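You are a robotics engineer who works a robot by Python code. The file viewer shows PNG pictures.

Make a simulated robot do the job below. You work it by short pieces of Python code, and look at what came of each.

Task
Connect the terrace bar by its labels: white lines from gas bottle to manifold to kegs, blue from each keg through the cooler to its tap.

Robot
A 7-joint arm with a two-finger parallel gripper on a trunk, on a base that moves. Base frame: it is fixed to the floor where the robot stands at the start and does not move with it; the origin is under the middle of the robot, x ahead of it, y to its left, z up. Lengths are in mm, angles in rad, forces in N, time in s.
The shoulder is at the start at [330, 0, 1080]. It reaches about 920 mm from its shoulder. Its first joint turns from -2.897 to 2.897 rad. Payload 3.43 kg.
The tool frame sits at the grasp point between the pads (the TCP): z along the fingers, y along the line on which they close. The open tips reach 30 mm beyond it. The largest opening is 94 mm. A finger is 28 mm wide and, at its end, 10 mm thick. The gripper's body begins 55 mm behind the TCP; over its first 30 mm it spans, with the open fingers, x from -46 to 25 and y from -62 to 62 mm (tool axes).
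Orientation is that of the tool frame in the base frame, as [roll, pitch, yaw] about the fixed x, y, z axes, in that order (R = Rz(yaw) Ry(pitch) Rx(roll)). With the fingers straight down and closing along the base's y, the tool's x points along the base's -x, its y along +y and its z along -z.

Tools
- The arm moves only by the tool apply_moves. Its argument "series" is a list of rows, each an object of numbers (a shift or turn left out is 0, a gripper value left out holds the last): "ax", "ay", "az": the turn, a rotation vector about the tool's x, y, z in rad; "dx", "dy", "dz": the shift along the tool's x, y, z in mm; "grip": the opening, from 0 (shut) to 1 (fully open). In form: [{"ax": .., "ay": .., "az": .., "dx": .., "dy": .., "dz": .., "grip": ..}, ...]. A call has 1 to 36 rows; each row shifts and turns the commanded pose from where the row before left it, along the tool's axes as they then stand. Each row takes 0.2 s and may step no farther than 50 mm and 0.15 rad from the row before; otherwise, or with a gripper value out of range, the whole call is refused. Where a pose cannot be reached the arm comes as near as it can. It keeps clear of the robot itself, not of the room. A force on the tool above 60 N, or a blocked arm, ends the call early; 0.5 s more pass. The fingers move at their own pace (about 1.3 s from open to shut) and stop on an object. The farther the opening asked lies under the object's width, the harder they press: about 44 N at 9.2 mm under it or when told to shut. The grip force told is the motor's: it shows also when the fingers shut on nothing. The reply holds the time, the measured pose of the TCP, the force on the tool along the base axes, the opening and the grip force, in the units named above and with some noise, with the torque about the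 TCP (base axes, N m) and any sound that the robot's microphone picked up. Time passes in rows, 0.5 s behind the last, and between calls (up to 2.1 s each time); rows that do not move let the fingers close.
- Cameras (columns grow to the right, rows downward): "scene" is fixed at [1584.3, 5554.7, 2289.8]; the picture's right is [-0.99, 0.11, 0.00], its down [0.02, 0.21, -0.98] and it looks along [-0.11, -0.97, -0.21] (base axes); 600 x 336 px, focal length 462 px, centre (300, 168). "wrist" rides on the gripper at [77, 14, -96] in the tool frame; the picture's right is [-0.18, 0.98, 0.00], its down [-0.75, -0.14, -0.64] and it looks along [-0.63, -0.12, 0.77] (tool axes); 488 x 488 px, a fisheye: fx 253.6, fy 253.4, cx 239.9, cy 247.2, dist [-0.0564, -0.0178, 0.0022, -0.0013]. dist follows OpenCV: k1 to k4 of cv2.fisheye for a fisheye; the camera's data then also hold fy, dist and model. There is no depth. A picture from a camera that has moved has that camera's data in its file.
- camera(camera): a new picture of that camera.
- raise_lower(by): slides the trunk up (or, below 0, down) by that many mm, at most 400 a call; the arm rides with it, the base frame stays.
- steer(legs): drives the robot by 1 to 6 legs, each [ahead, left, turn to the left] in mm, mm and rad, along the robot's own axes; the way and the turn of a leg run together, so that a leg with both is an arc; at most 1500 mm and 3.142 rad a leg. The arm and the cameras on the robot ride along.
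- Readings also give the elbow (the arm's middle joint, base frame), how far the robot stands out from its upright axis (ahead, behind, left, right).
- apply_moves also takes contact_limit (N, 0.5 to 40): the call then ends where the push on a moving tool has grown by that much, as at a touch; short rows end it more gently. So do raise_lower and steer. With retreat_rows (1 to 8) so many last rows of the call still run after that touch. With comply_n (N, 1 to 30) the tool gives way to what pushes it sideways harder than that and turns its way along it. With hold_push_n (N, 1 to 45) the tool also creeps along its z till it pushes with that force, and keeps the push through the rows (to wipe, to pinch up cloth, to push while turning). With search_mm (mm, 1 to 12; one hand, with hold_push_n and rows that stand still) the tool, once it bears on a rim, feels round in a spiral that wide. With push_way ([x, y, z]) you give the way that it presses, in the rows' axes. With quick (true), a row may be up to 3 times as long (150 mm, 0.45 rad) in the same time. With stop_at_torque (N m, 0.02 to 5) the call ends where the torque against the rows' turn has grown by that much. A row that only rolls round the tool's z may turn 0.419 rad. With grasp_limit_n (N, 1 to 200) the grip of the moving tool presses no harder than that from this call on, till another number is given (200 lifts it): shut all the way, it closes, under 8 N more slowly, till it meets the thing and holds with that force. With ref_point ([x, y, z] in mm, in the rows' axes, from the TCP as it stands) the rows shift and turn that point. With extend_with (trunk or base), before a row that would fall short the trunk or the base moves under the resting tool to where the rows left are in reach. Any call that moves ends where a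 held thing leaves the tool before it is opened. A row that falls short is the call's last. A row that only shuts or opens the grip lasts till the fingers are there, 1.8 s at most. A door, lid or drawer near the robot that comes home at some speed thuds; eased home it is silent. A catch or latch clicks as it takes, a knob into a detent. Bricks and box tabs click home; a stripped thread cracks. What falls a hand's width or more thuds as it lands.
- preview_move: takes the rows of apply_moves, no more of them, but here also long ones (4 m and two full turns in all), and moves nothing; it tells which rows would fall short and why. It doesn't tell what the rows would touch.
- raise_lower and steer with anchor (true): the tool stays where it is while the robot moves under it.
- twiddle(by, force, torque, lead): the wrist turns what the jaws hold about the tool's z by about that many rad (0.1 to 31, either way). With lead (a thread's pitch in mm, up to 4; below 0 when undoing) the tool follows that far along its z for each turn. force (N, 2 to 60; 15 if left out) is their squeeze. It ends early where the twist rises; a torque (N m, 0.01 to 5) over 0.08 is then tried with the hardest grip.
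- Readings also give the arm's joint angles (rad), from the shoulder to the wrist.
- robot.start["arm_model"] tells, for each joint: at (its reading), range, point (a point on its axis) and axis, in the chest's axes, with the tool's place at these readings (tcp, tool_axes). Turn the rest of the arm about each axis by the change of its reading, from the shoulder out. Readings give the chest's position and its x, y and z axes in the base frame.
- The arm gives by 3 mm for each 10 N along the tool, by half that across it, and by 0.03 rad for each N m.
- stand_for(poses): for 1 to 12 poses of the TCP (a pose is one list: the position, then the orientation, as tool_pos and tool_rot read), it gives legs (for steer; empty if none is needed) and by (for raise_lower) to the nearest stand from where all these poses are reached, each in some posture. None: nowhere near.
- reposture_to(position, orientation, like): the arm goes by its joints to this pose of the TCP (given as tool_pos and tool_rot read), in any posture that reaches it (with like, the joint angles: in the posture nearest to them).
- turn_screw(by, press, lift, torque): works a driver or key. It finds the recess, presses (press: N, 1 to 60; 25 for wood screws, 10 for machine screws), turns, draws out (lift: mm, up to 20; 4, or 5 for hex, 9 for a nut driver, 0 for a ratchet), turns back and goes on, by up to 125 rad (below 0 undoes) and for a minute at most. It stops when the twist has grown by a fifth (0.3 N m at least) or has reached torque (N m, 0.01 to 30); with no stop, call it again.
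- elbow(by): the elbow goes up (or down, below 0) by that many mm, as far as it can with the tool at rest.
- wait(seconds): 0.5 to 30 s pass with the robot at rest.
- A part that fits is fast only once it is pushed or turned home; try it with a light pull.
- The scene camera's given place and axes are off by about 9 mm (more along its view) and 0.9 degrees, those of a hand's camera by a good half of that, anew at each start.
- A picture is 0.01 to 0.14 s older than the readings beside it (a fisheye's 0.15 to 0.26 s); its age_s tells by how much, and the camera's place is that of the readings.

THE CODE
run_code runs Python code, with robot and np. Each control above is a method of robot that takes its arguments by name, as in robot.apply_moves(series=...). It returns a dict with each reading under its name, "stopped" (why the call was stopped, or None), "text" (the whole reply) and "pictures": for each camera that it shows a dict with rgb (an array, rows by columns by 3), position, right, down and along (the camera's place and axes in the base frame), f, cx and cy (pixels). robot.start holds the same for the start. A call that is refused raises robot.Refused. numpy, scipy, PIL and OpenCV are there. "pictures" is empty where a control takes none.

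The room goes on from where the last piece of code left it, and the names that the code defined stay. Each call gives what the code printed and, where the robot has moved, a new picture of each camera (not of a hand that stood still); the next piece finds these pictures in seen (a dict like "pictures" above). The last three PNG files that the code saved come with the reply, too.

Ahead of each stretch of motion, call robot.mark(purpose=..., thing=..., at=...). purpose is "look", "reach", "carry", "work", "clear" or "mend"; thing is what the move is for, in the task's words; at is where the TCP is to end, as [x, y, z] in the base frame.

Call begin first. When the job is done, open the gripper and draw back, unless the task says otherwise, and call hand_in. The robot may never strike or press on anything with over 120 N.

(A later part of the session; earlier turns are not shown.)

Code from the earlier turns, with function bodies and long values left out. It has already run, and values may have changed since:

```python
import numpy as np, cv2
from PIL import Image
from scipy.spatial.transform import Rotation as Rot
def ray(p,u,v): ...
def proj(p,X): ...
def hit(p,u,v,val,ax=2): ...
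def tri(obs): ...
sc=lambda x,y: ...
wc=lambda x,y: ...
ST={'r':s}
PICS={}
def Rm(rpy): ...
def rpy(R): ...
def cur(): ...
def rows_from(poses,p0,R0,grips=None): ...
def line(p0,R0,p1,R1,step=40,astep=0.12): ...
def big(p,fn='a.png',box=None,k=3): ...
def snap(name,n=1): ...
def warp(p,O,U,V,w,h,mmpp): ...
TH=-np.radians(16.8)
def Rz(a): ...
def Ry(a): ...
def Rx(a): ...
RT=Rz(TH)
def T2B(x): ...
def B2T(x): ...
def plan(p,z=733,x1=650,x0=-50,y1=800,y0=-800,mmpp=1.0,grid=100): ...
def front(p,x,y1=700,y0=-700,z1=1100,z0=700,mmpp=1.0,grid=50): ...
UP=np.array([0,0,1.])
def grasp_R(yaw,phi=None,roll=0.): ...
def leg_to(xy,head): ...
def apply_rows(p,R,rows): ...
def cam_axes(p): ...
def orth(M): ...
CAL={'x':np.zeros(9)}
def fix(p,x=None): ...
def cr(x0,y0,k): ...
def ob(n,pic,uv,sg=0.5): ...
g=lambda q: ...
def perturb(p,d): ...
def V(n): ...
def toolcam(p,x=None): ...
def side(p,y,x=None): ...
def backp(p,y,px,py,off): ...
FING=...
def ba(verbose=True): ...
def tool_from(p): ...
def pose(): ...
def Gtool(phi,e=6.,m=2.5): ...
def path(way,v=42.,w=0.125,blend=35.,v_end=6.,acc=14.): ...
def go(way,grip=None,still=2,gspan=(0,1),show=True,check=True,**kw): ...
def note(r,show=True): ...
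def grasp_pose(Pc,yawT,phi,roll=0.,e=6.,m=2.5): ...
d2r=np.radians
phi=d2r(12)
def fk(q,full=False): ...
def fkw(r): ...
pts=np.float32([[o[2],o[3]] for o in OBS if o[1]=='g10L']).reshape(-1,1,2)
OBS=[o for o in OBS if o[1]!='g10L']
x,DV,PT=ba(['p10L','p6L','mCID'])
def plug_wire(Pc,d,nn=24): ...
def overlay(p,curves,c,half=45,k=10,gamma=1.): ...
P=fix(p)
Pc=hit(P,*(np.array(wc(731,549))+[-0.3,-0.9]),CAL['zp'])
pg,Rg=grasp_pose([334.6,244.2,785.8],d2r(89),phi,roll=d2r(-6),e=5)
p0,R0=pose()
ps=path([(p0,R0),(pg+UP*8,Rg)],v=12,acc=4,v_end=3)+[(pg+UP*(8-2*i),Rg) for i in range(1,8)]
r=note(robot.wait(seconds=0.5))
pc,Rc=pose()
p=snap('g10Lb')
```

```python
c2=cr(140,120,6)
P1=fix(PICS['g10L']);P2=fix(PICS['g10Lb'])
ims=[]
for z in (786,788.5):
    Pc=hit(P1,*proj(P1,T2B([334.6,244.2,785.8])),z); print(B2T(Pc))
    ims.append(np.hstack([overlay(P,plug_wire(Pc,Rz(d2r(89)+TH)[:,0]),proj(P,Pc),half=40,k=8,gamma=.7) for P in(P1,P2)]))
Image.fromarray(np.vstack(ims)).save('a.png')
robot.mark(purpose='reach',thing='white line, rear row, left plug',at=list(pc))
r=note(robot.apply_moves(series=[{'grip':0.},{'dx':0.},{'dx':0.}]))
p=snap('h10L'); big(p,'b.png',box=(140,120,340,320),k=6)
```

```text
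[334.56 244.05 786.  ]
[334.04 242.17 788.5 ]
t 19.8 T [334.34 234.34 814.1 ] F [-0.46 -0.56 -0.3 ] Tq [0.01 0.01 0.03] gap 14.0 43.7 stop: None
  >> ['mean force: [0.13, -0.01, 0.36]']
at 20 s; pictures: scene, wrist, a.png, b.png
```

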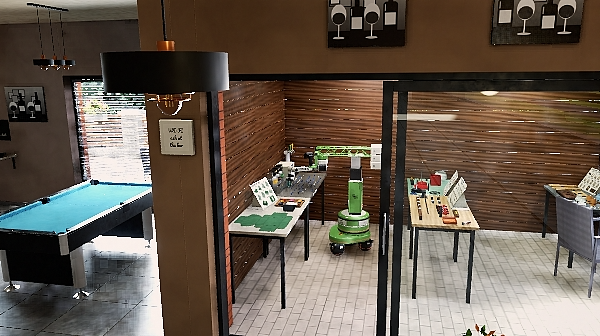

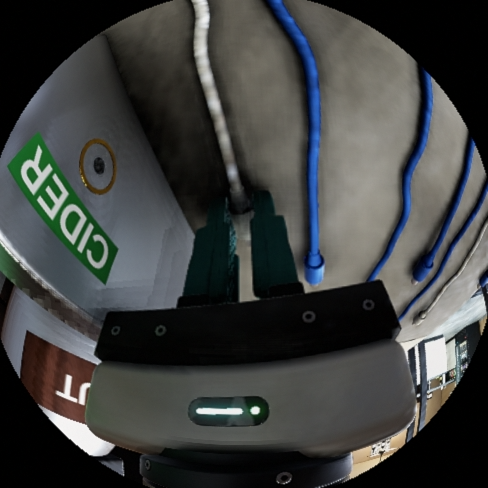

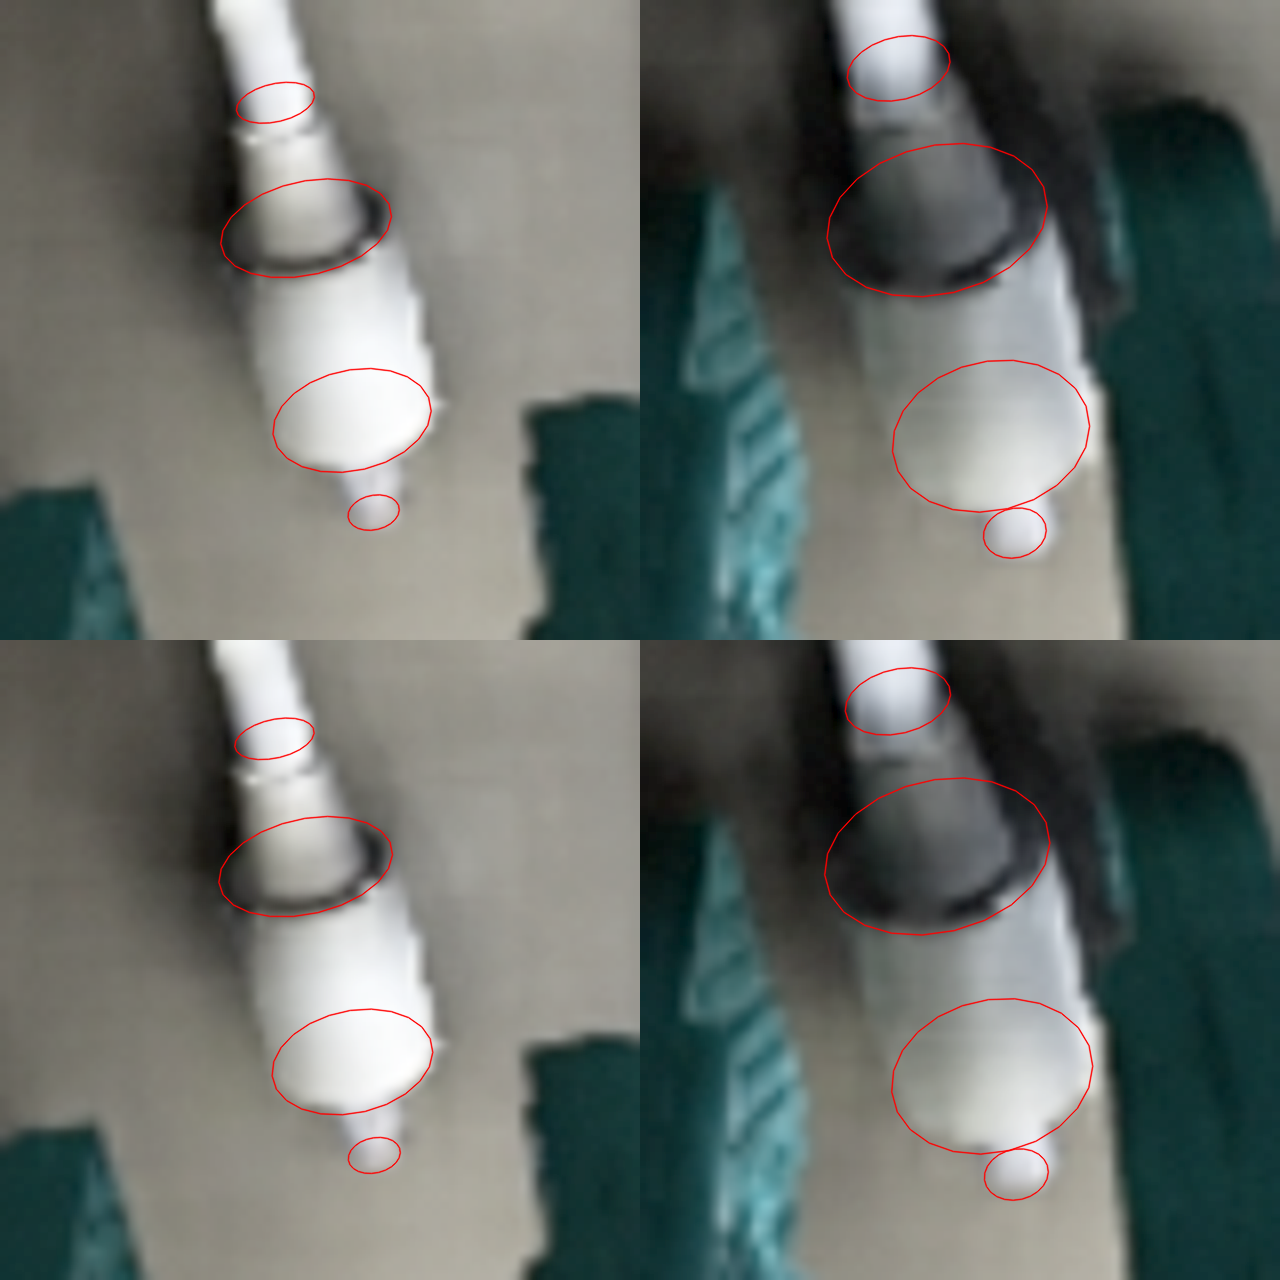

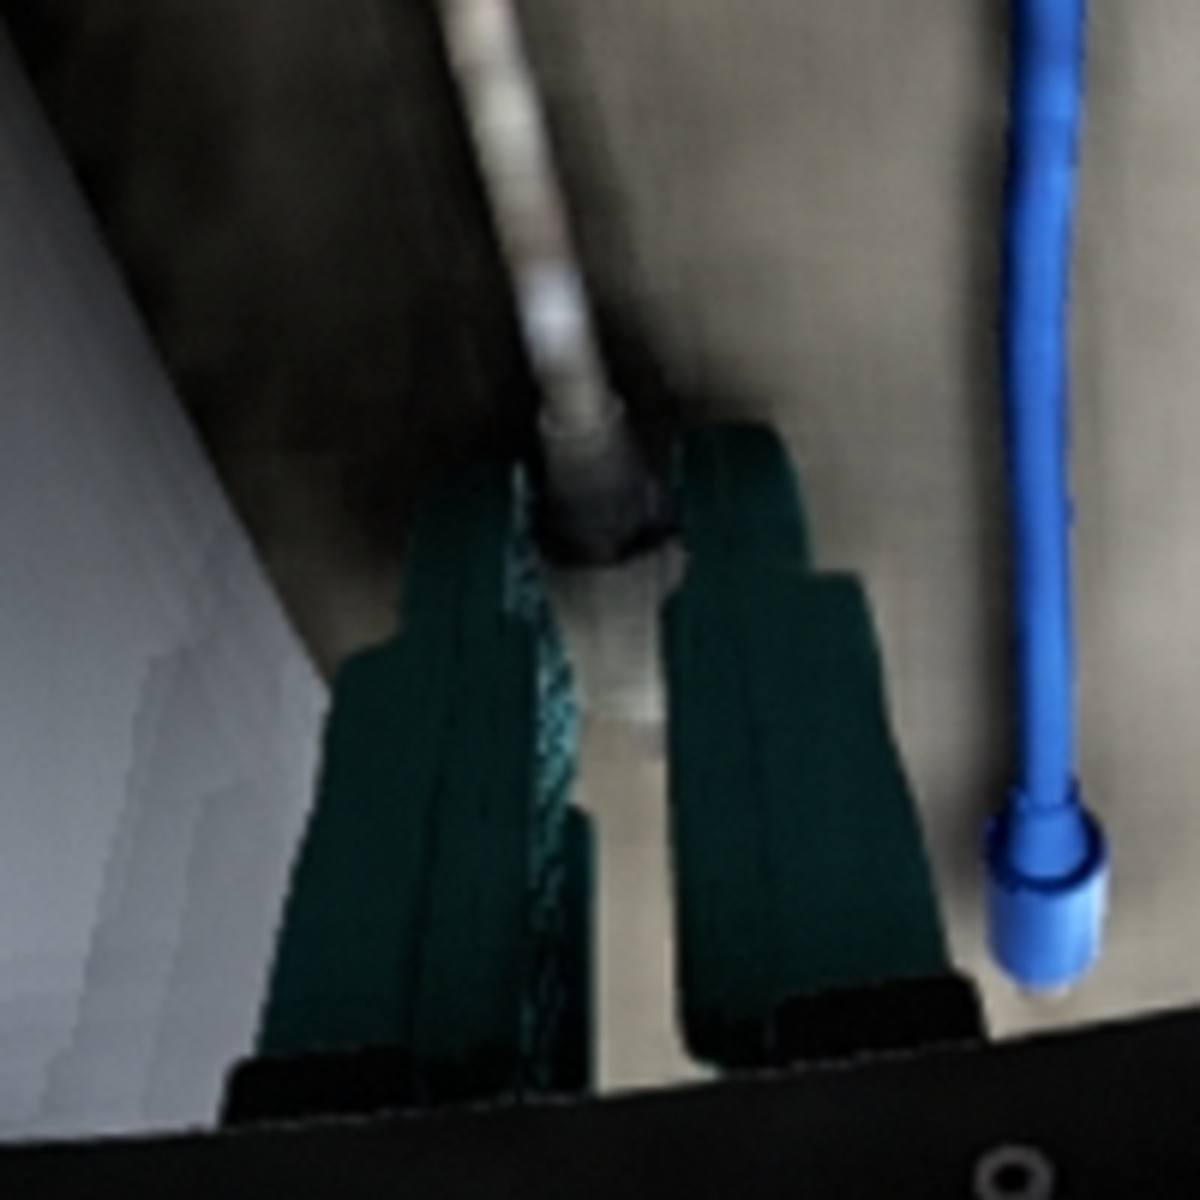

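```python
ZP=788.
HOLD={}
def set_hold(Pc_T,phi):
    p,R=pose(); d=R@np.array([-np.cos(phi),0,np.sin(phi)])
    G=R.T@(T2B(Pc_T)+12*d-p); print('G raw',G,'nominal',Gtool(phi)); G[1]=0; HOLD.update(G=G,phi=phi)
def plug_pose(F_T,yawT=0.,roll=0.):
    "tool pose that puts the held plug's face at F_T (table axes)"
    R=grasp_R(yawT+TH,HOLD['phi'],roll); return T2B(F_T)-R@HOLD['G'],R
def face_now():
    p,R=pose(); return B2T(p+R@HOLD['G'])
set_hold([334.1,242.7,ZP],phi)
way=[plug_pose([328,275,840],d2r(85),d2r(-3)),plug_pose([335,400,838],d2r(35)),plug_pose([335,462,828],0)]
robot.mark(purpose='carry',thing='white line to manifold GAS IN',at=list(plug_pose([380,515,821])[0]))
go(way,still=4)
p=snap('c10L'); big(p)
```

```text
G raw [-14.92   1.68  29.12] nominal [-15.57   0.    29.94]
  >> ['mean force: [0.06, -0.09, -0.16]']
t 23.8 rows 20 T [314.44 461.1  854.45] err [ 0.08 -0.9   1.07] [ 0. -1.  2.] F [ 0.18 -0.26 -0.5 ] gap 13.9 stop None q [0.665, 1.384, -1.6, 2.321, 1.204, -1.693, 1.648] elbow [ 203.  127. 1012.]
at 26 s; pictures: scene, wrist, a.png
```

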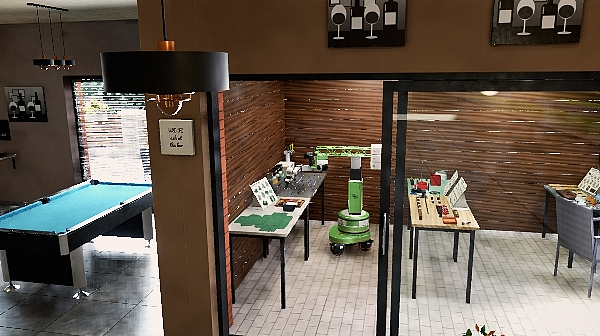

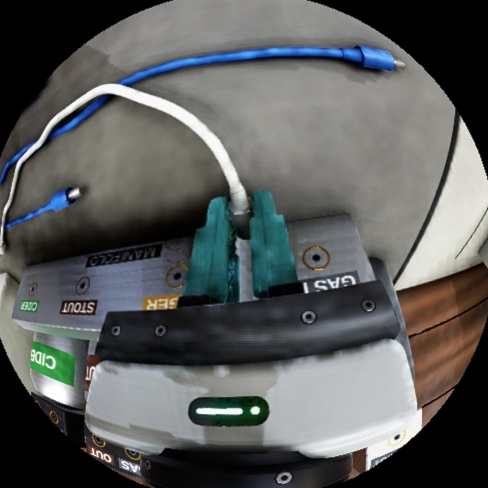

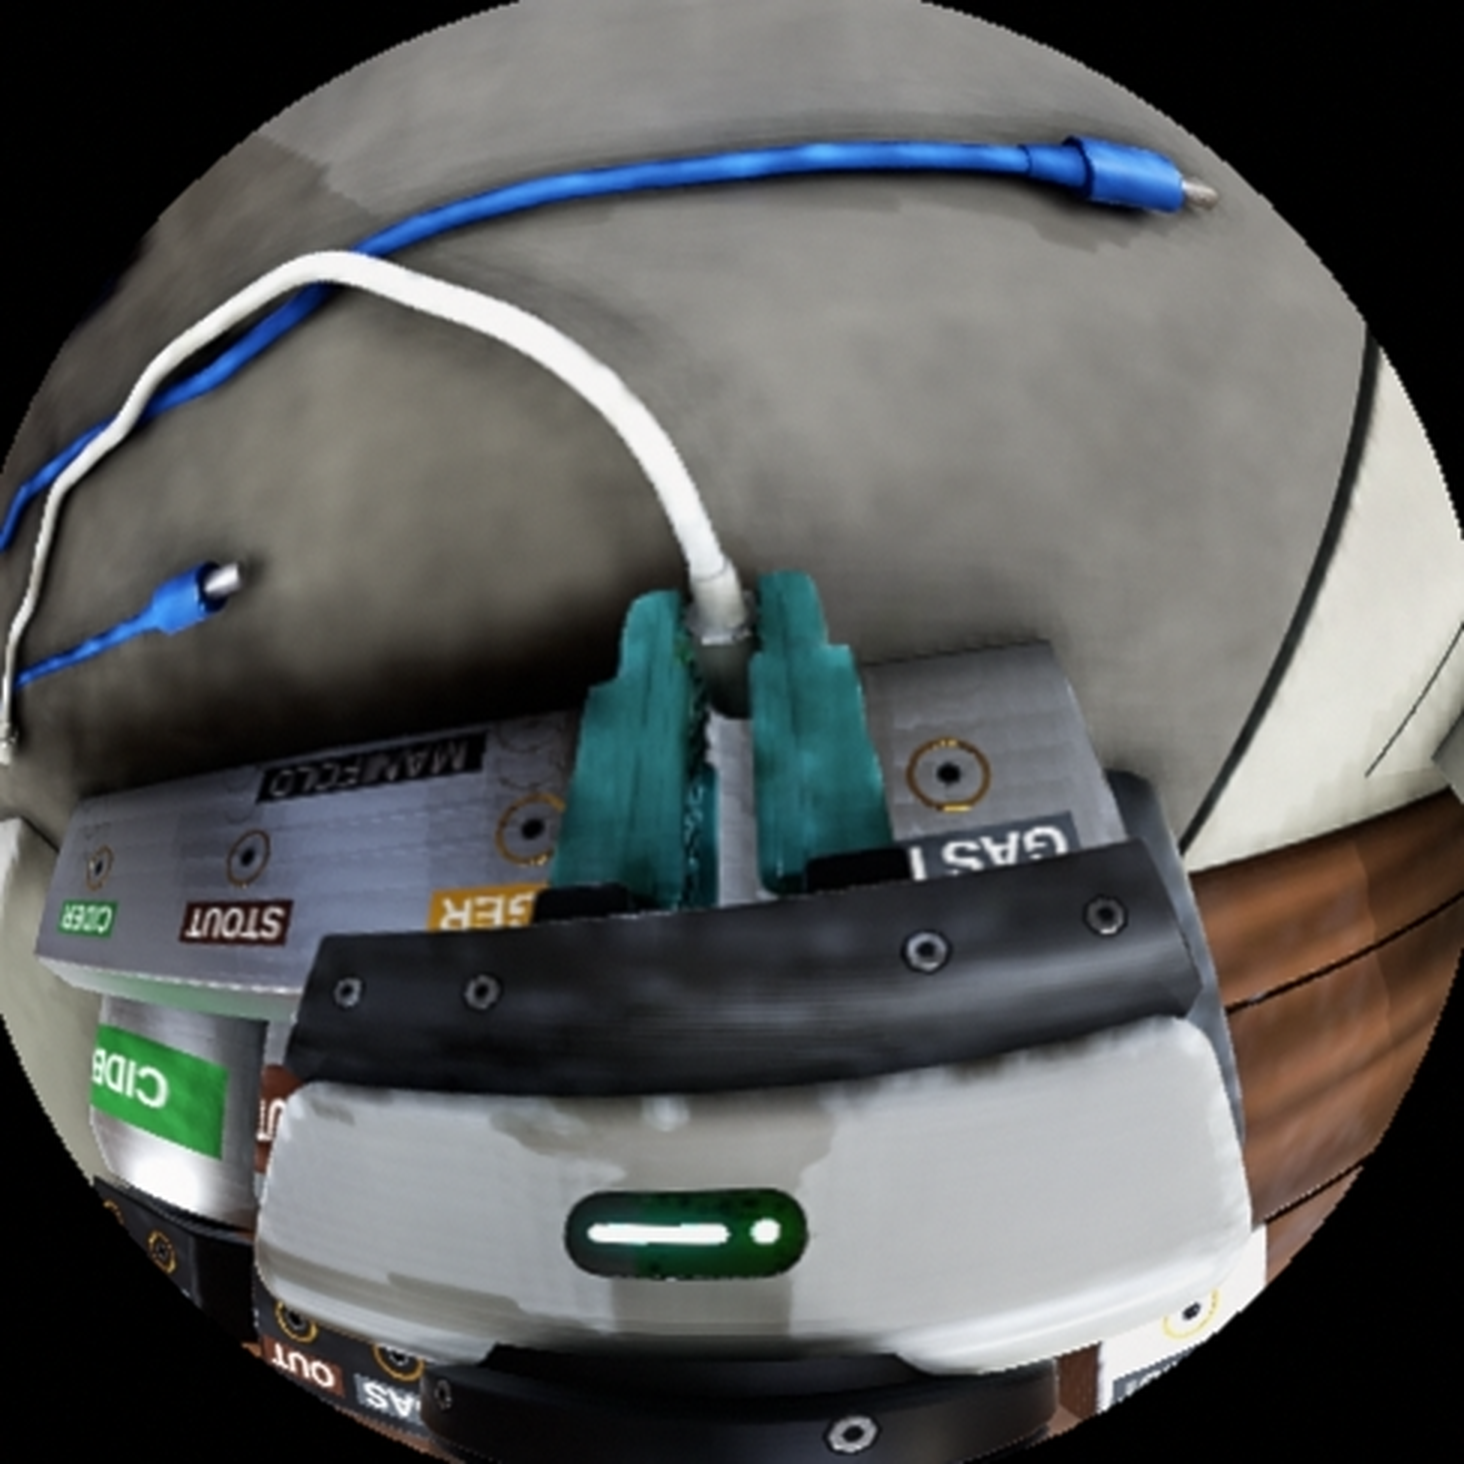

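```python
from scipy.ndimage import map_coordinates, gaussian_filter
def port_fit(P,XT,half=22,show=None,rr=(10,13.5),search=6):
    "refine a port's centre on the plane x=XT[0] (table axes) by its dark hole and its ring; gives the pixel and the point"
    m=0.25;n=int(2*half/m)+1
    im=warp(P,T2B([XT[0],XT[1]+half,XT[2]+half]),-RT[:,1],[0,0,-1],n,n,m).astype(float)
    br=gaussian_filter((im[...,0]-im[...,2])/(im.sum(2)/3+40),1.5); t=np.linspace(0,2*np.pi,72,endpoint=False)
    def sc(u,v,r_):
        f=lambda q:map_coordinates(br,[v+q/m*np.sin(t),u+q/m*np.cos(t)],order=1,mode='nearest')
        return np.mean(np.clip(f(r_)-0.5*(f(r_-3)+f(r_+3)),-0.05,0.25))
    c=n//2;best=max((sc(c+a/m,c+b/m,11.7),a,b) for a in np.arange(-search,search+.1,1) for b in np.arange(-search,search+.1,1))
    from scipy.optimize import minimize
    x0=np.array([best[1],best[2],11.7])
    o=minimize(lambda z:-sc(c+z[0]/m,c+z[1]/m,z[2]),x0,method='Nelder-Mead',options=dict(xatol=.02,fatol=1e-5,initial_simplex=np.vstack([x0,x0+np.eye(3)*.7])))
    a,b,r_=o.x; X=np.array([XT[0],XT[1]-a,XT[2]-b])
    if show is not None:
        v=cv2.resize(np.clip(255*(im/255)**.7,0,255).astype(np.uint8),None,fx=2,fy=2,interpolation=cv2.INTER_CUBIC)
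        cc=(int((c+a/m+.5)*2*16-8),int((c+b/m+.5)*2*16-8)); cv2.circle(v,cc,int(r_/m*2*16),(255,0,0),1,cv2.LINE_AA,4); cv2.circle(v,cc,32,(255,0,0),-1,cv2.LINE_AA,4); show.append(v)
    return proj(P,T2B(X)),X,r_,-o.fun
def addport(n,view,XT=None,show=None,sg=0.35,**kw):
    global OBS
    P=fix(PICS[view]); XT=B2T(PT[n]) if XT is None else XT
    uv,X,r_,sc=port_fit(P,XT,show=show,**kw); print(n,view,X,'r',round(r_,2),'score',round(sc,3))
    OBS=[o for o in OBS if not(o[0]==n and o[1]==view)]; ob(n,view,uv,sg); return X
sh=[]
for n in('mGAS','mLAG','mSTO','mCID'): addport(n,'c10L',show=sh)
for v in('v3','g10L','g10Lb'): addport('mCID',v,show=sh)
addport('cidGAS','v3',show=sh)
Image.fromarray(np.vstack([np.hstack(sh[:4]),np.hstack(sh[4:])])).save('a.png')
for n,uv in {'bottle':(1191,1309),'lagOUT':(398,1354),'stoGAS':(297,1318),'p7L':(1130,178),'p9L':(185,598)}.items(): pass
ob('bottle','c10L',wc(1191,1309));ob('p7L','c10L',wc(1130,177));ob('p9L','c10L',wc(186,598))
x,DV,PT=ba(['mGAS','mLAG','mSTO','mCID','bottle','p7L','p9L','cidGAS'])
```

```text
mGAS c10L [380.59 508.75 824.54] r 10.3 score 0.25
mLAG c10L [379.42 393.27 823.84] r 9.86 score 0.221
mSTO c10L [378.92 279.71 823.33] r 10.37 score 0.142
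mCID c10L [377.56 166.2  823.25] r 10.13 score 0.08
mCID v3 [377.56 167.66 821.04] r 10.43 score 0.184
mCID g10L [377.56 167.95 818.93] r 10.88 score 0.25
mCID g10Lb [377.56 169.14 819.6 ] r 11.0 score 0.25
cidGAS v3 [ 415.18  141.27 1008.92] r 8.38 score 0.25
cost 49.7 x [-0.0089, -0.0101, 0.0079, -0.2934, -1.698, -5.6689] zp [788.34  13.14  29.36] fing [ 0.7  0.7  0.4 -0.2  0.6 -0.5  1.2  1.1 -1.1  0.4 -1.3 -0.4]
c10L [0.3 0.6 0.3] [-0.6  0.5 -0.6]
g10L [ 0.  -0.2 -0.1] [ 0.4  0.1 -0.1]
g10Lb [-0.2 -0.2 -0.2] [ 0.5 -0.7  0.4]
start [ 0.6 -0.2  0.5] [0.1 0.4 0.2]
v1 [10.6 19.9  1.9] [-4.9  0.9  2.3]
v2b [-0.7 -0.5 -1.6] [ 0.4 -0.7 -0.1]
v3 [1.  0.2 0.4] [-0.7  0.4  0.2]
bottle [ 460.77  582.71 1003.17] [('v1', [0.1, -0.2]), ('v2b', [-0.2, 0.2]), ('c10L', [0.0, -0.0])]
cidGAS [ 399.47  135.03 1012.52] [('v1', [0.1, -0.2]), ('v3', [-0.0, 0.0])]
mCID [374.77 165.81 824.13] [('v1', [0.2, -0.0]), ('c10L', [-0.1, -0.1]), ('v3', [0.1, -0.3]), ('g10L', [0.1, 0.2]), ('g10Lb', [-0.2, -0.0])]
mGAS [379.97 509.34 824.33] [('v1', [-0.8, 0.2]), ('v2b', [-0.4, -0.0]), ('c10L', [0.1, -0.2])]
mLAG [377.86 393.33 824.26] [('v1', [-0.6, -0.2]), ('v2b', [-0.2, -0.1]), ('v3', [0.3, 0.5]), ('c10L', [0.0, -0.0])]
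mSTO [376.57 279.98 824.26] [('v1', [0.2, 0.2]), ('v2b', [-0.2, 0.1]), ('v3', [0.1, -0.3]), ('c10L', [0.0, 0.0])]
p7L [232.82 563.08 788.  ] [('v1', [0.4, 0.3]), ('v2b', [-0.8, -0.3]), ('start', [0.1, 0.0]), ('v3', [-0.2, 1.0]), ('c10L', [-0.0, -0.3])]
p9L [291.78 306.28 788.44] [('v1', [-0.5, -0.1]), ('v2b', [-0.2, 0.1]), ('v3', [0.3, 0.1]), ('c10L', [0.2, -0.0])]
at 26 s; pictures: a.png
```

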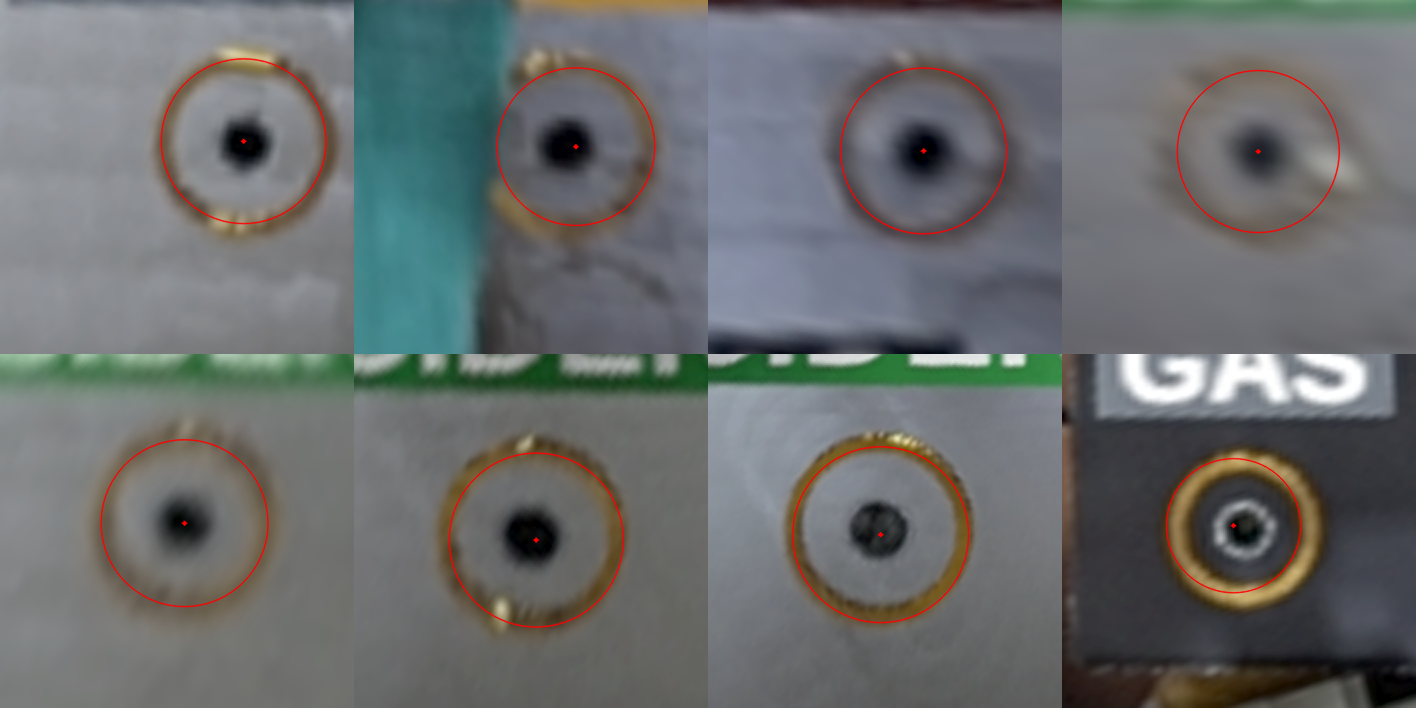

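```python
def port_fit(P,XT,half=22,show=None,search=6,dark=False):
    m=0.25;n=int(2*half/m)+1;c=n//2
    im=warp(P,T2B([XT[0],XT[1]+half,XT[2]+half]),-RT[:,1],[0,0,-1],n,n,m).astype(float)
    gr=gaussian_filter(im.mean(2),1); br=gaussian_filter((im[...,0]-im[...,2])/(im.sum(2)/3+40),1.5); t=np.linspace(0,2*np.pi,72,endpoint=False)
    circ=lambda I,a,b,q:map_coordinates(I,[c+(b+q*np.sin(t))/m,c+(a+q*np.cos(t))/m],order=1,mode='nearest')
    def ring(a,b,r_): return np.mean(np.tanh((circ(br,a,b,r_)-0.5*(circ(br,a,b,r_-3)+circ(br,a,b,r_+3)))/0.8))
    def hole(a,b): return (circ(gr,a,b,5.5).mean()+circ(gr,a,b,4.5).mean()-circ(gr,a,b,1.5).mean()-circ(gr,a,b,2.7).mean())/(2*gr.mean())
    from scipy.optimize import minimize
    gs=np.arange(-search,search+.1,1)
    if dark:
        b0=max((ring(a,b,r_),a,b,r_) for a in gs for b in gs for r_ in(8,9.5,11)); x0=np.array(b0[1:])
        o=minimize(lambda z:-ring(*z),x0,method='Nelder-Mead',options=dict(xatol=.02,fatol=1e-6,initial_simplex=np.vstack([x0,x0+np.eye(3)*.7]))); a,b,r_=o.x
    else:
        b0=max((hole(a,b)+2*ring(a,b,10.7),a,b) for a in gs for b in gs); x0=np.array(b0[1:])
        o=minimize(lambda z:-hole(*z),x0,method='Nelder-Mead',options=dict(xatol=.02,fatol=1e-6,initial_simplex=np.vstack([x0,x0+np.eye(2)*.7]))); a,b=o.x
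        r_=max((ring(a,b,q),q) for q in np.arange(8,14,.05))[1]
    X=np.array([XT[0],XT[1]-a,XT[2]-b])
    if show is not None:
        v=cv2.resize(np.clip(255*(np.clip(im,0,255)/255)**.7,0,255).astype(np.uint8),None,fx=2,fy=2,interpolation=cv2.INTER_CUBIC)
        cc=(int((c+a/m+.5)*2*16-8),int((c+b/m+.5)*2*16-8)); cv2.circle(v,cc,int(r_/m*2*16),(255,0,0),1,cv2.LINE_AA,4); cv2.circle(v,cc,32,(255,0,0),-1,cv2.LINE_AA,4); show.append(v)
    return proj(P,T2B(X)),X,r_,-o.fun
sh=[]
for n in('mGAS','mLAG','mSTO','mCID'): addport(n,'c10L',show=sh)
for v in('v3','g10L','g10Lb'): addport('mCID',v,show=sh)
addport('cidGAS','v3',show=sh,dark=True)
Image.fromarray(np.vstack([np.hstack(sh[:4]),np.hstack(sh[4:])])).save('a.png')
x,DV,PT=ba(['mGAS','mLAG','mSTO','mCID','bottle','cidGAS'])
XP=addport('mGAS','c10L')
YAW=d2r(-0.8); dv=Rz(YAW)[:,0]
go([plug_pose(XP-dv*21,YAW)],still=4,v=25)
p=snap('i10L'); P=fix(p); print(face_now())
t=np.linspace(0,2*np.pi,40)
def ringw(XT,r_): return T2B(XT+np.c_[0*t,r_*np.cos(t),r_*np.sin(t)])
def hold_wire():
    p_,R_=pose(); d=R_@np.array([-np.cos(HOLD['phi']),0,np.sin(HOLD['phi'])]); return plug_wire(p_+R_@HOLD['G']-12*d,d)[:3]
Image.fromarray(overlay(P,[ringw(XP,10.8),ringw(XP,3.5)]+hold_wire(),(242,240),half=60,k=8,gamma=.6)).save('b.png')
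```

```text
mGAS c10L [379.97 508.59 825.34] r 10.35 score 0.912
mLAG c10L [377.86 394.4  825.56] r 10.2 score 0.835
mSTO c10L [376.57 280.46 825.28] r 10.3 score 0.768
mCID c10L [374.77 167.15 825.38] r 10.1 score 0.564
mCID v3 [374.77 165.08 825.71] r 10.2 score 0.721
mCID g10L [374.77 166.22 824.11] r 10.4 score 0.927
mCID g10Lb [374.77 167.08 823.59] r 10.4 score 0.828
cidGAS v3 [ 399.47  133.23 1011.91] r 7.56 score 0.649
cost 47.4 x [-0.0094, -0.0099, 0.0077, -0.2961, -1.7907, -5.6492] zp [788.41  13.14  29.37] fing [ 0.7  0.6  0.3 -0.2  0.6 -0.5  1.1  1.1 -1.2  0.5 -1.3 -0.4]
c10L [0.3 0.5 0.4] [-0.5  0.5 -0.5]
g10L [ 0.1 -0.1 -0.4] [ 0.3 -0.  -0.1]
g10Lb [-0.2 -0.2 -0.2] [ 0.3 -0.6  0.2]
start [ 0.6 -0.2  0.5] [0.1 0.4 0.1]
v1 [10.7 20.2  2.2] [-4.7  0.9  2.4]
v2b [-0.8 -0.5 -1.6] [ 0.4 -0.7 -0.1]
v3 [1.  0.1 0.5] [-0.6  0.4  0.3]
bottle [ 460.64  582.86 1003.27] [('v1', [0.1, -0.2]), ('v2b', [-0.2, 0.2]), ('c10L', [0.0, -0.0])]
cidGAS [ 425.65  142.27 1007.54] [('v1', [0.1, -0.3]), ('v3', [-0.0, 0.0])]
mCID [374.9  166.3  824.27] [('v1', [0.3, -0.0]), ('c10L', [-0.0, -0.0]), ('v3', [0.1, -0.1]), ('g10L', [0.1, 0.1]), ('g10Lb', [-0.2, -0.0])]
mGAS [379.63 509.24 824.36] [('v1', [-0.8, 0.1]), ('v2b', [-0.4, -0.1]), ('c10L', [0.1, -0.1])]
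mLAG [378.38 394.26 824.15] [('v1', [-0.5, -0.1]), ('v2b', [-0.1, -0.0]), ('v3', [0.3, 0.6]), ('c10L', [-0.0, -0.0])]
mSTO [376.68 280.23 824.3 ] [('v1', [0.2, 0.2]), ('v2b', [-0.2, 0.2]), ('v3', [0.1, -0.4]), ('c10L', [0.0, 0.1])]
mGAS c10L [379.63 508.56 825.57] r 10.3 score 0.912
  >> ['mean force: [0.01, -0.05, 0.04]']
t 31.6 rows 8 T [340.19 510.35 849.29] err [ 2.21  1.21 -1.67] [-1.  2.  1.] F [-0.59  0.55 -0.2 ] gap 13.8 stop None q [0.517, 1.379, -1.581, 2.171, 1.199, -1.693, 1.66] elbow [ 228.  176. 1008.]
[360.8  510.04 823.88]
at 32 s; pictures: scene, wrist, a.png, b.png
```

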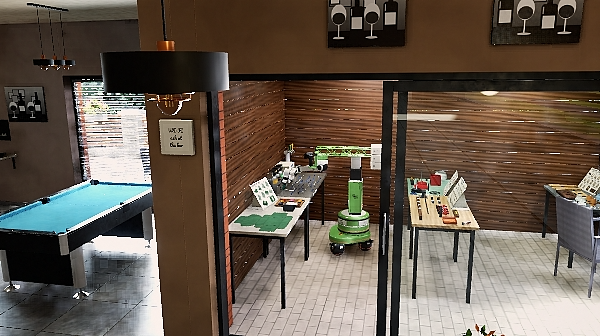

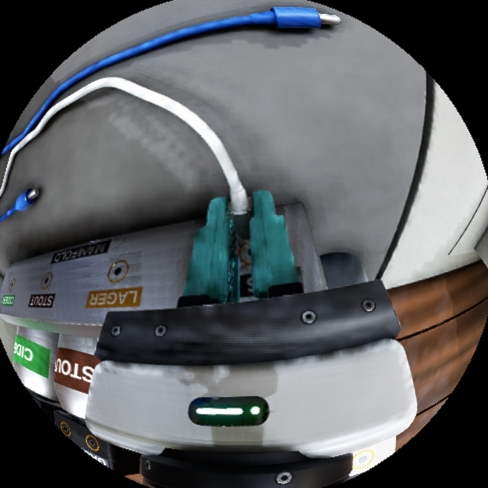

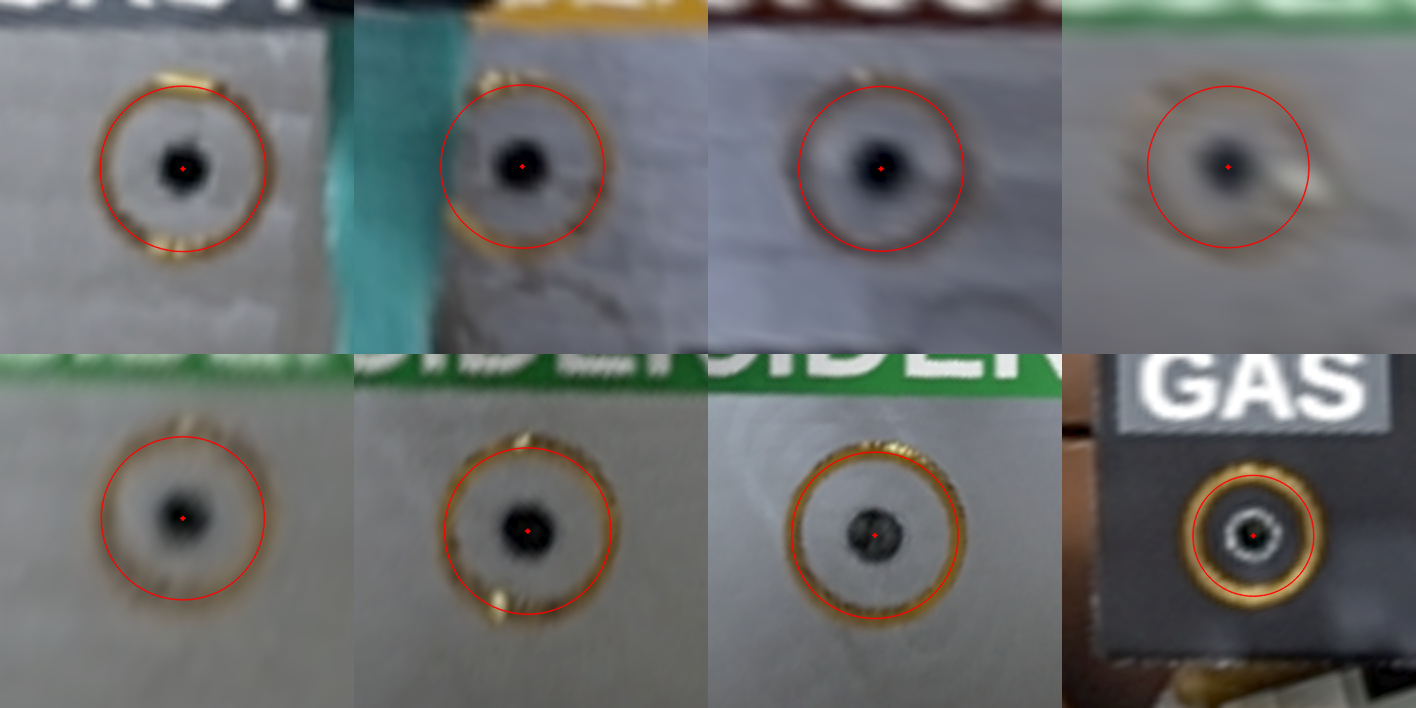

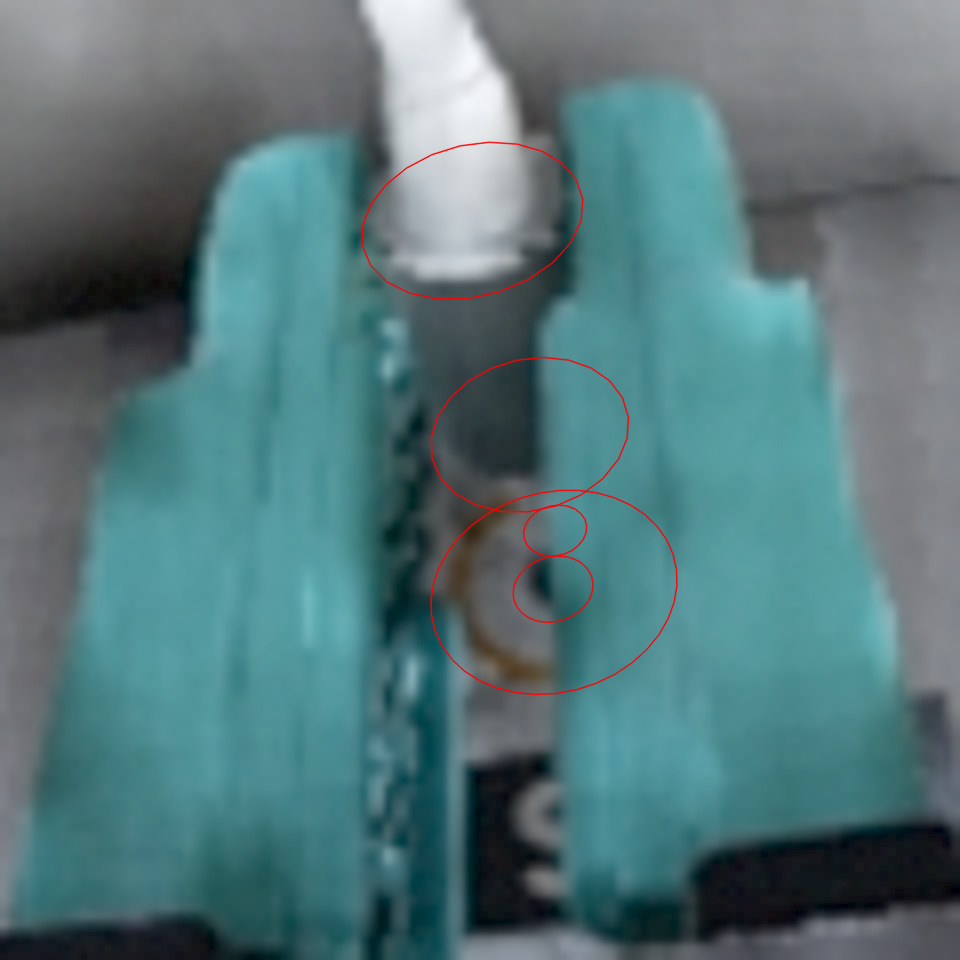

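```python
Image.fromarray(np.vstack([plan(fix(PICS[v]),z=788.4,x1=252,x0=212,y1=610,y0=510,mmpp=0.08,grid=5) for v in('c10L','i10L')])).save('a.png')
def fing_wire(gap):
    return [np.array([[14,y,-20],[14,y,5],[13,y,5],[13,y,30],[-13,y,30],[-13,y,5],[-14,y,5],[-14,y,-20.]]) for y in(-gap/2,gap/2)]
def plug_wire_tool(G,phi,L=24,R=8.,pin=12.5):
    d=np.array([-np.cos(phi),0,np.sin(phi)]);u=np.array([-np.sin(phi),0,-np.cos(phi)]);t=np.linspace(0,2*np.pi,32)
    return [G+d*s_+r_*(np.cos(t)[:,None]*u+np.sin(t)[:,None]*np.array([0,1,0])) for s_,r_ in((0,R),(-L,R),(pin,2.8))]
ims=[overlay(toolcam(PICS[v]),fing_wire(gp)+plug_wire_tool(HOLD['G']+[0,yy,0],phi),(242,225),half=40,k=8,gamma=.55) for v,gp,yy in(('g10Lb',26.9,1.7),('h10L',14,0),('c10L',14,0))]
Image.fromarray(np.hstack(ims)).save('b.png')
```

```text
at 32 s; pictures: a.png, b.png
```

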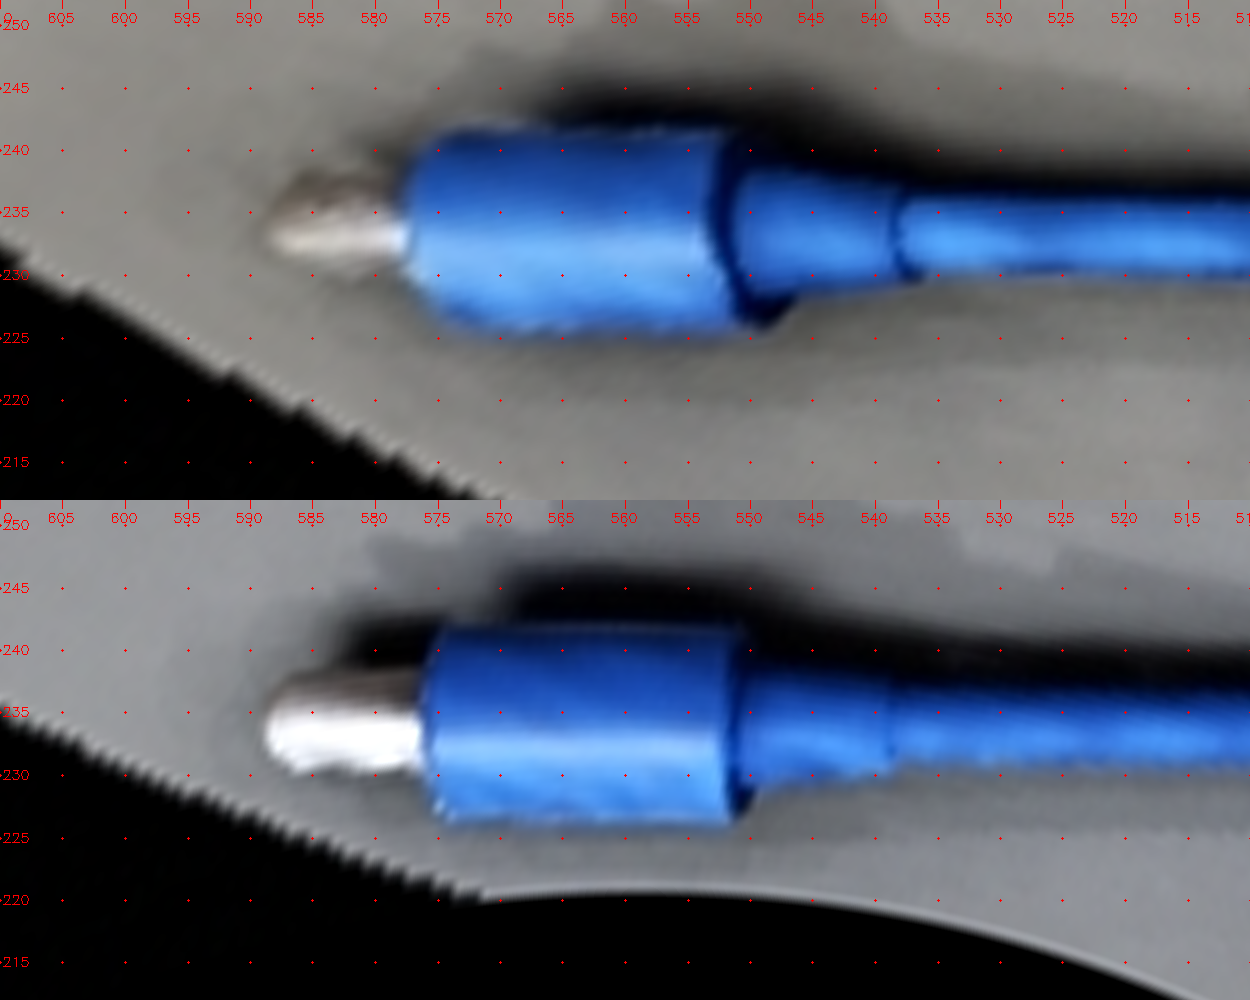

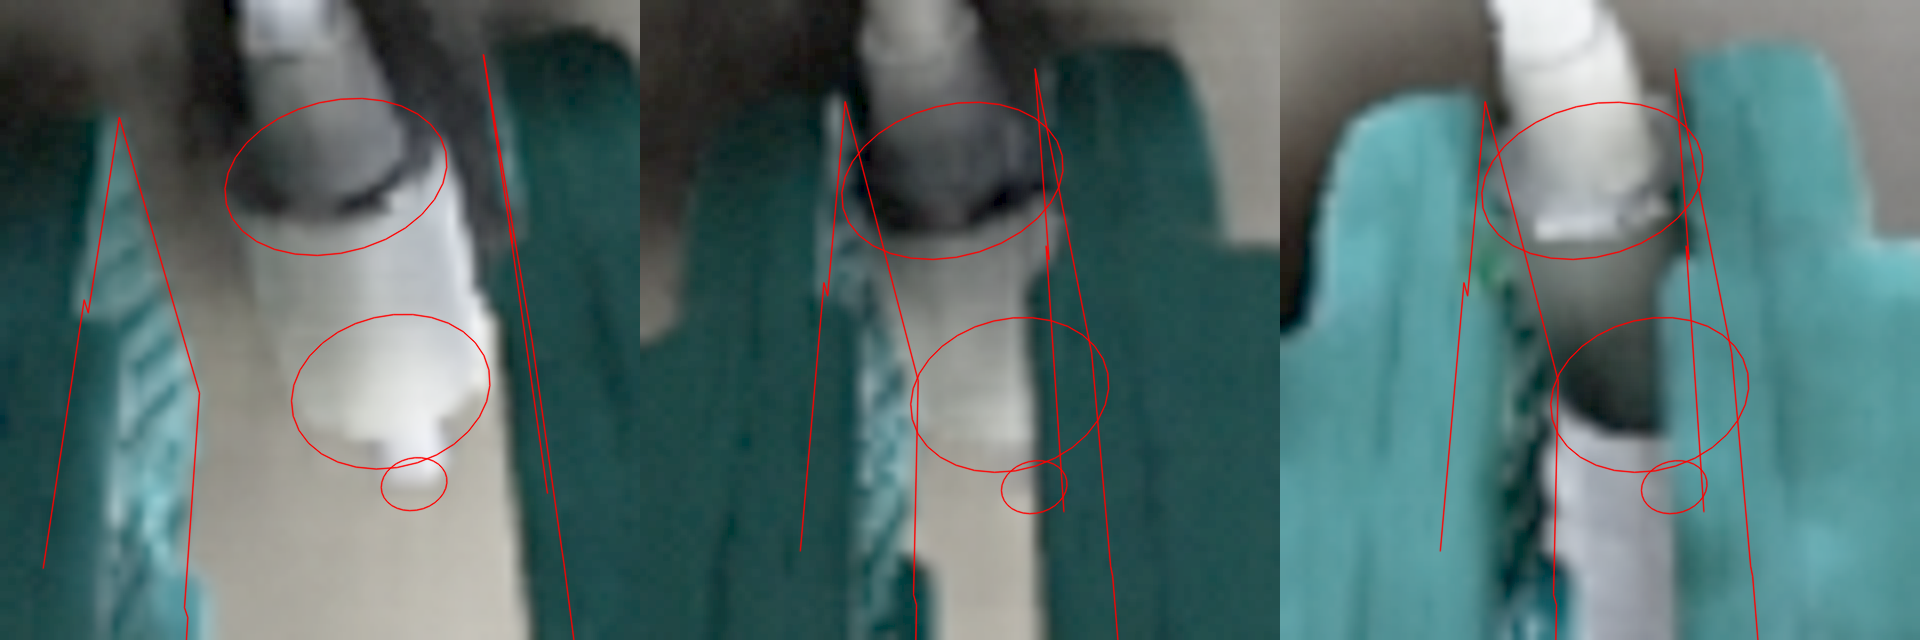

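```python
class _D(dict):
    def get(self,k,d=None): return dict.get(self,k,(0.0015,1.2))
POSE_SIG=_D(v1=(0.015,4.))
addport('mLAG','i10L');addport('mSTO','i10L')
ob('bottle','i10L',(366.5,461.5),1.0)
OBS=[o for o in OBS if not(o[0]=='bottle' and o[1]=='i10L')]
ob('p7L','i10L',proj(fix(PICS['i10L']),T2B([233.8,563.2,788.4])))
ob('mGAS','i10L',(182+(553+17)/8-.5,180+577/8-.5),0.7)
# held-finger corners seen against light ground
FING+= [(np.array([202+(835-640)/8-.5,185+92/8-.5]),(1,-7.6)),(np.array([202+(1690-1280)/8-.5,185+50/8-.5]),(1,7.6))]
x,DV,PT=ba(['mGAS','mLAG','mSTO','mCID','bottle','cidGAS','p7L'])
ims=[overlay(toolcam(PICS[v]),fing_wire(gp)+plug_wire_tool(Gtool(phi,6,1.0)+[0,yy,0],phi,R=7.7,pin=12),(242,225),half=40,k=8,gamma=.55) for v,gp,yy in(('g10Lb',26.9,1.7),('h10L',15,0),('c10L',15,0))]
Image.fromarray(np.hstack(ims)).save('b.png')
```

```text
mLAG i10L [378.38 396.83 824.42] r 10.3 score 0.891
mSTO i10L [376.68 284.12 824.48] r 10.15 score 0.674
cost 43.5 x [-0.0095, -0.0096, 0.0061, -0.4091, -1.7313, -4.5105] zp [787.77  13.31  29.54] fing [ 0.5  0.5 -0.1 -1.   0.6 -0.7  1.   0.2 -0.6  0.4 -0.6 -1.2]
c10L [0.1 0.3 1.3] [-0.6  1.6 -1. ]
g10L [ 0.5  0.1 -0.4] [ 0.9 -0.5 -0.1]
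g10Lb [-0.1 -0.1 -0.1] [ 0.6 -1.2  0.5]
i10L [-0.1  0.3 -0.6] [-1.4  0.6  0.4]
start [ 0.6 -0.3  0.1] [0.7 0.9 0.5]
v1 [11.6 20.   3.2] [-4.4  1.5  1.9]
v2b [-0.9 -0.1 -1.5] [ 1.1 -1.7 -0.8]
v3 [ 0.7 -0.4  0.1] [-0.9  0.2  0.4]
bottle [ 462.09  584.7  1002.33] [('v1', [0.0, -0.2]), ('v2b', [-0.1, 0.2]), ('c10L', [0.0, -0.0])]
cidGAS [ 426.76  143.22 1007.38] [('v1', [0.0, -0.1]), ('v3', [-0.0, 0.0])]
mCID [376.13 167.05 823.45] [('v1', [0.2, -0.1]), ('c10L', [-0.0, -0.1]), ('v3', [-0.1, -0.1]), ('g10L', [0.0, 0.1]), ('g10Lb', [-0.1, -0.0])]
mGAS [379.75 510.03 823.47] [('v1', [-0.7, 0.0]), ('v2b', [-0.2, -0.2]), ('c10L', [0.0, -0.0]), ('i10L', [0.2, -0.3])]
mLAG [379.12 395.31 823.2 ] [('v1', [-0.5, -0.2]), ('v2b', [0.1, -0.1]), ('v3', [0.2, 0.4]), ('c10L', [0.1, 0.1]), ('i10L', [-0.1, -0.0])]
mSTO [377.62 281.28 823.4 ] [('v1', [0.3, 0.2]), ('v2b', [-0.1, 0.1]), ('v3', [0.1, -0.5]), ('c10L', [0.1, 0.1]), ('i10L', [-0.1, 0.1])]
p7L [233.1  563.11 787.56] [('v1', [0.4, 0.3]), ('v2b', [-0.7, -0.3]), ('start', [-0.1, 0.0]), ('v3', [-0.2, 0.8]), ('c10L', [-0.1, -0.4]), ('i10L', [0.1, 0.0])]
at 32 s; pictures: b.png
```

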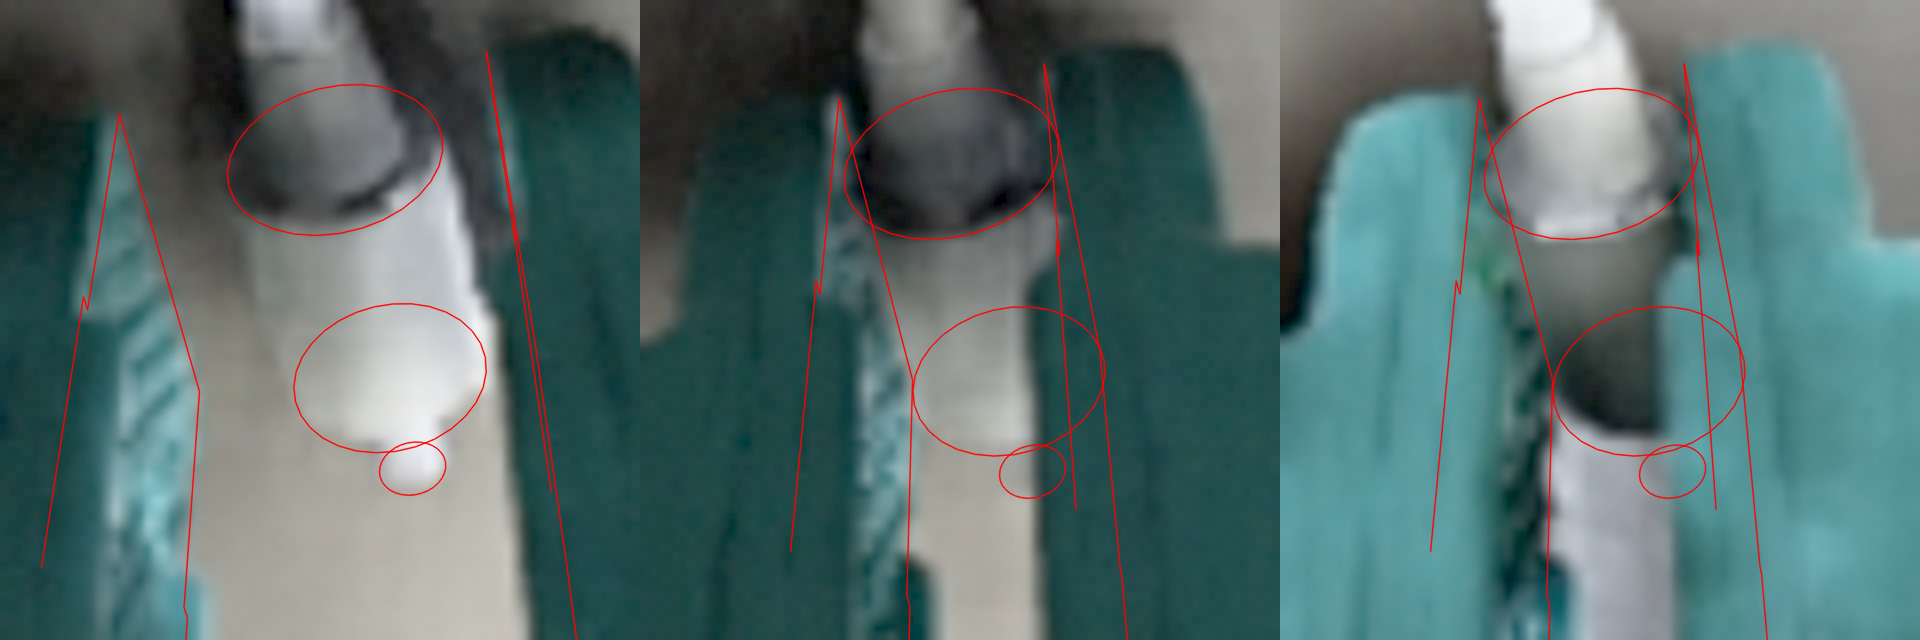

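```python
HOLD.update(G=Gtool(phi,5.7,0.8),phi=d2r(14))
pv,Rv=tool_from(perturb(PICS['i10L'],DV['i10L'])); pc,Rc=pose()
port=pc+Rc@(Rv.T@(PT['mGAS']-pv)); XP=B2T(port); print('port',XP,'face',face_now())
XP=XP+[0,-0.3,0.4]
p0,R0=pose()
ps=[plug_pose(XP-dv*d_,YAW) for d_ in (17.5,16,14,12,10,8,6,4,2,0,-2,-4,-6)]
robot.mark(purpose='work',thing='white line into manifold GAS IN',at=list(plug_pose(XP,YAW)[0]))
r=note(robot.apply_moves(series=rows_from(ps,p0,R0),contact_limit=6))
print(face_now()-XP)
r=note(robot.wait(seconds=0.5)); print(face_now()-XP)
p=snap('j10L'); big(p,'b.png',box=(180,170,300,290),k=8)
```

```text
port [381.3  509.97 823.15] face [359.9  510.05 822.92]
t 34.4 T [352.11 509.   849.9 ] F [1.14 2.12 0.3 ] Tq [ 0.06 -0.05  0.1 ] gap 13.8 44.0 stop: stopped in row 9: the force on the tool changed by as much as was asked; the commanded pose now lies on the row's line, as far along as the tool got
  >> ["stopped in row 9: the force on the tool changed by as much as was asked; the commanded pose now lies on the row's line, as far along as the tool got"]
[-6.54  0.64  0.94]
t 34.9 T [352.02 508.97 849.9 ] F [2.59 3.18 0.3 ] Tq [ 0.11 -0.05  0.15] gap 13.8 43.9 stop: None
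  >> ['mean force: [2.2, 1.9, -0.11]']
[-6.54  0.6   0.92]
at 35 s; pictures: scene, wrist, b.png
```

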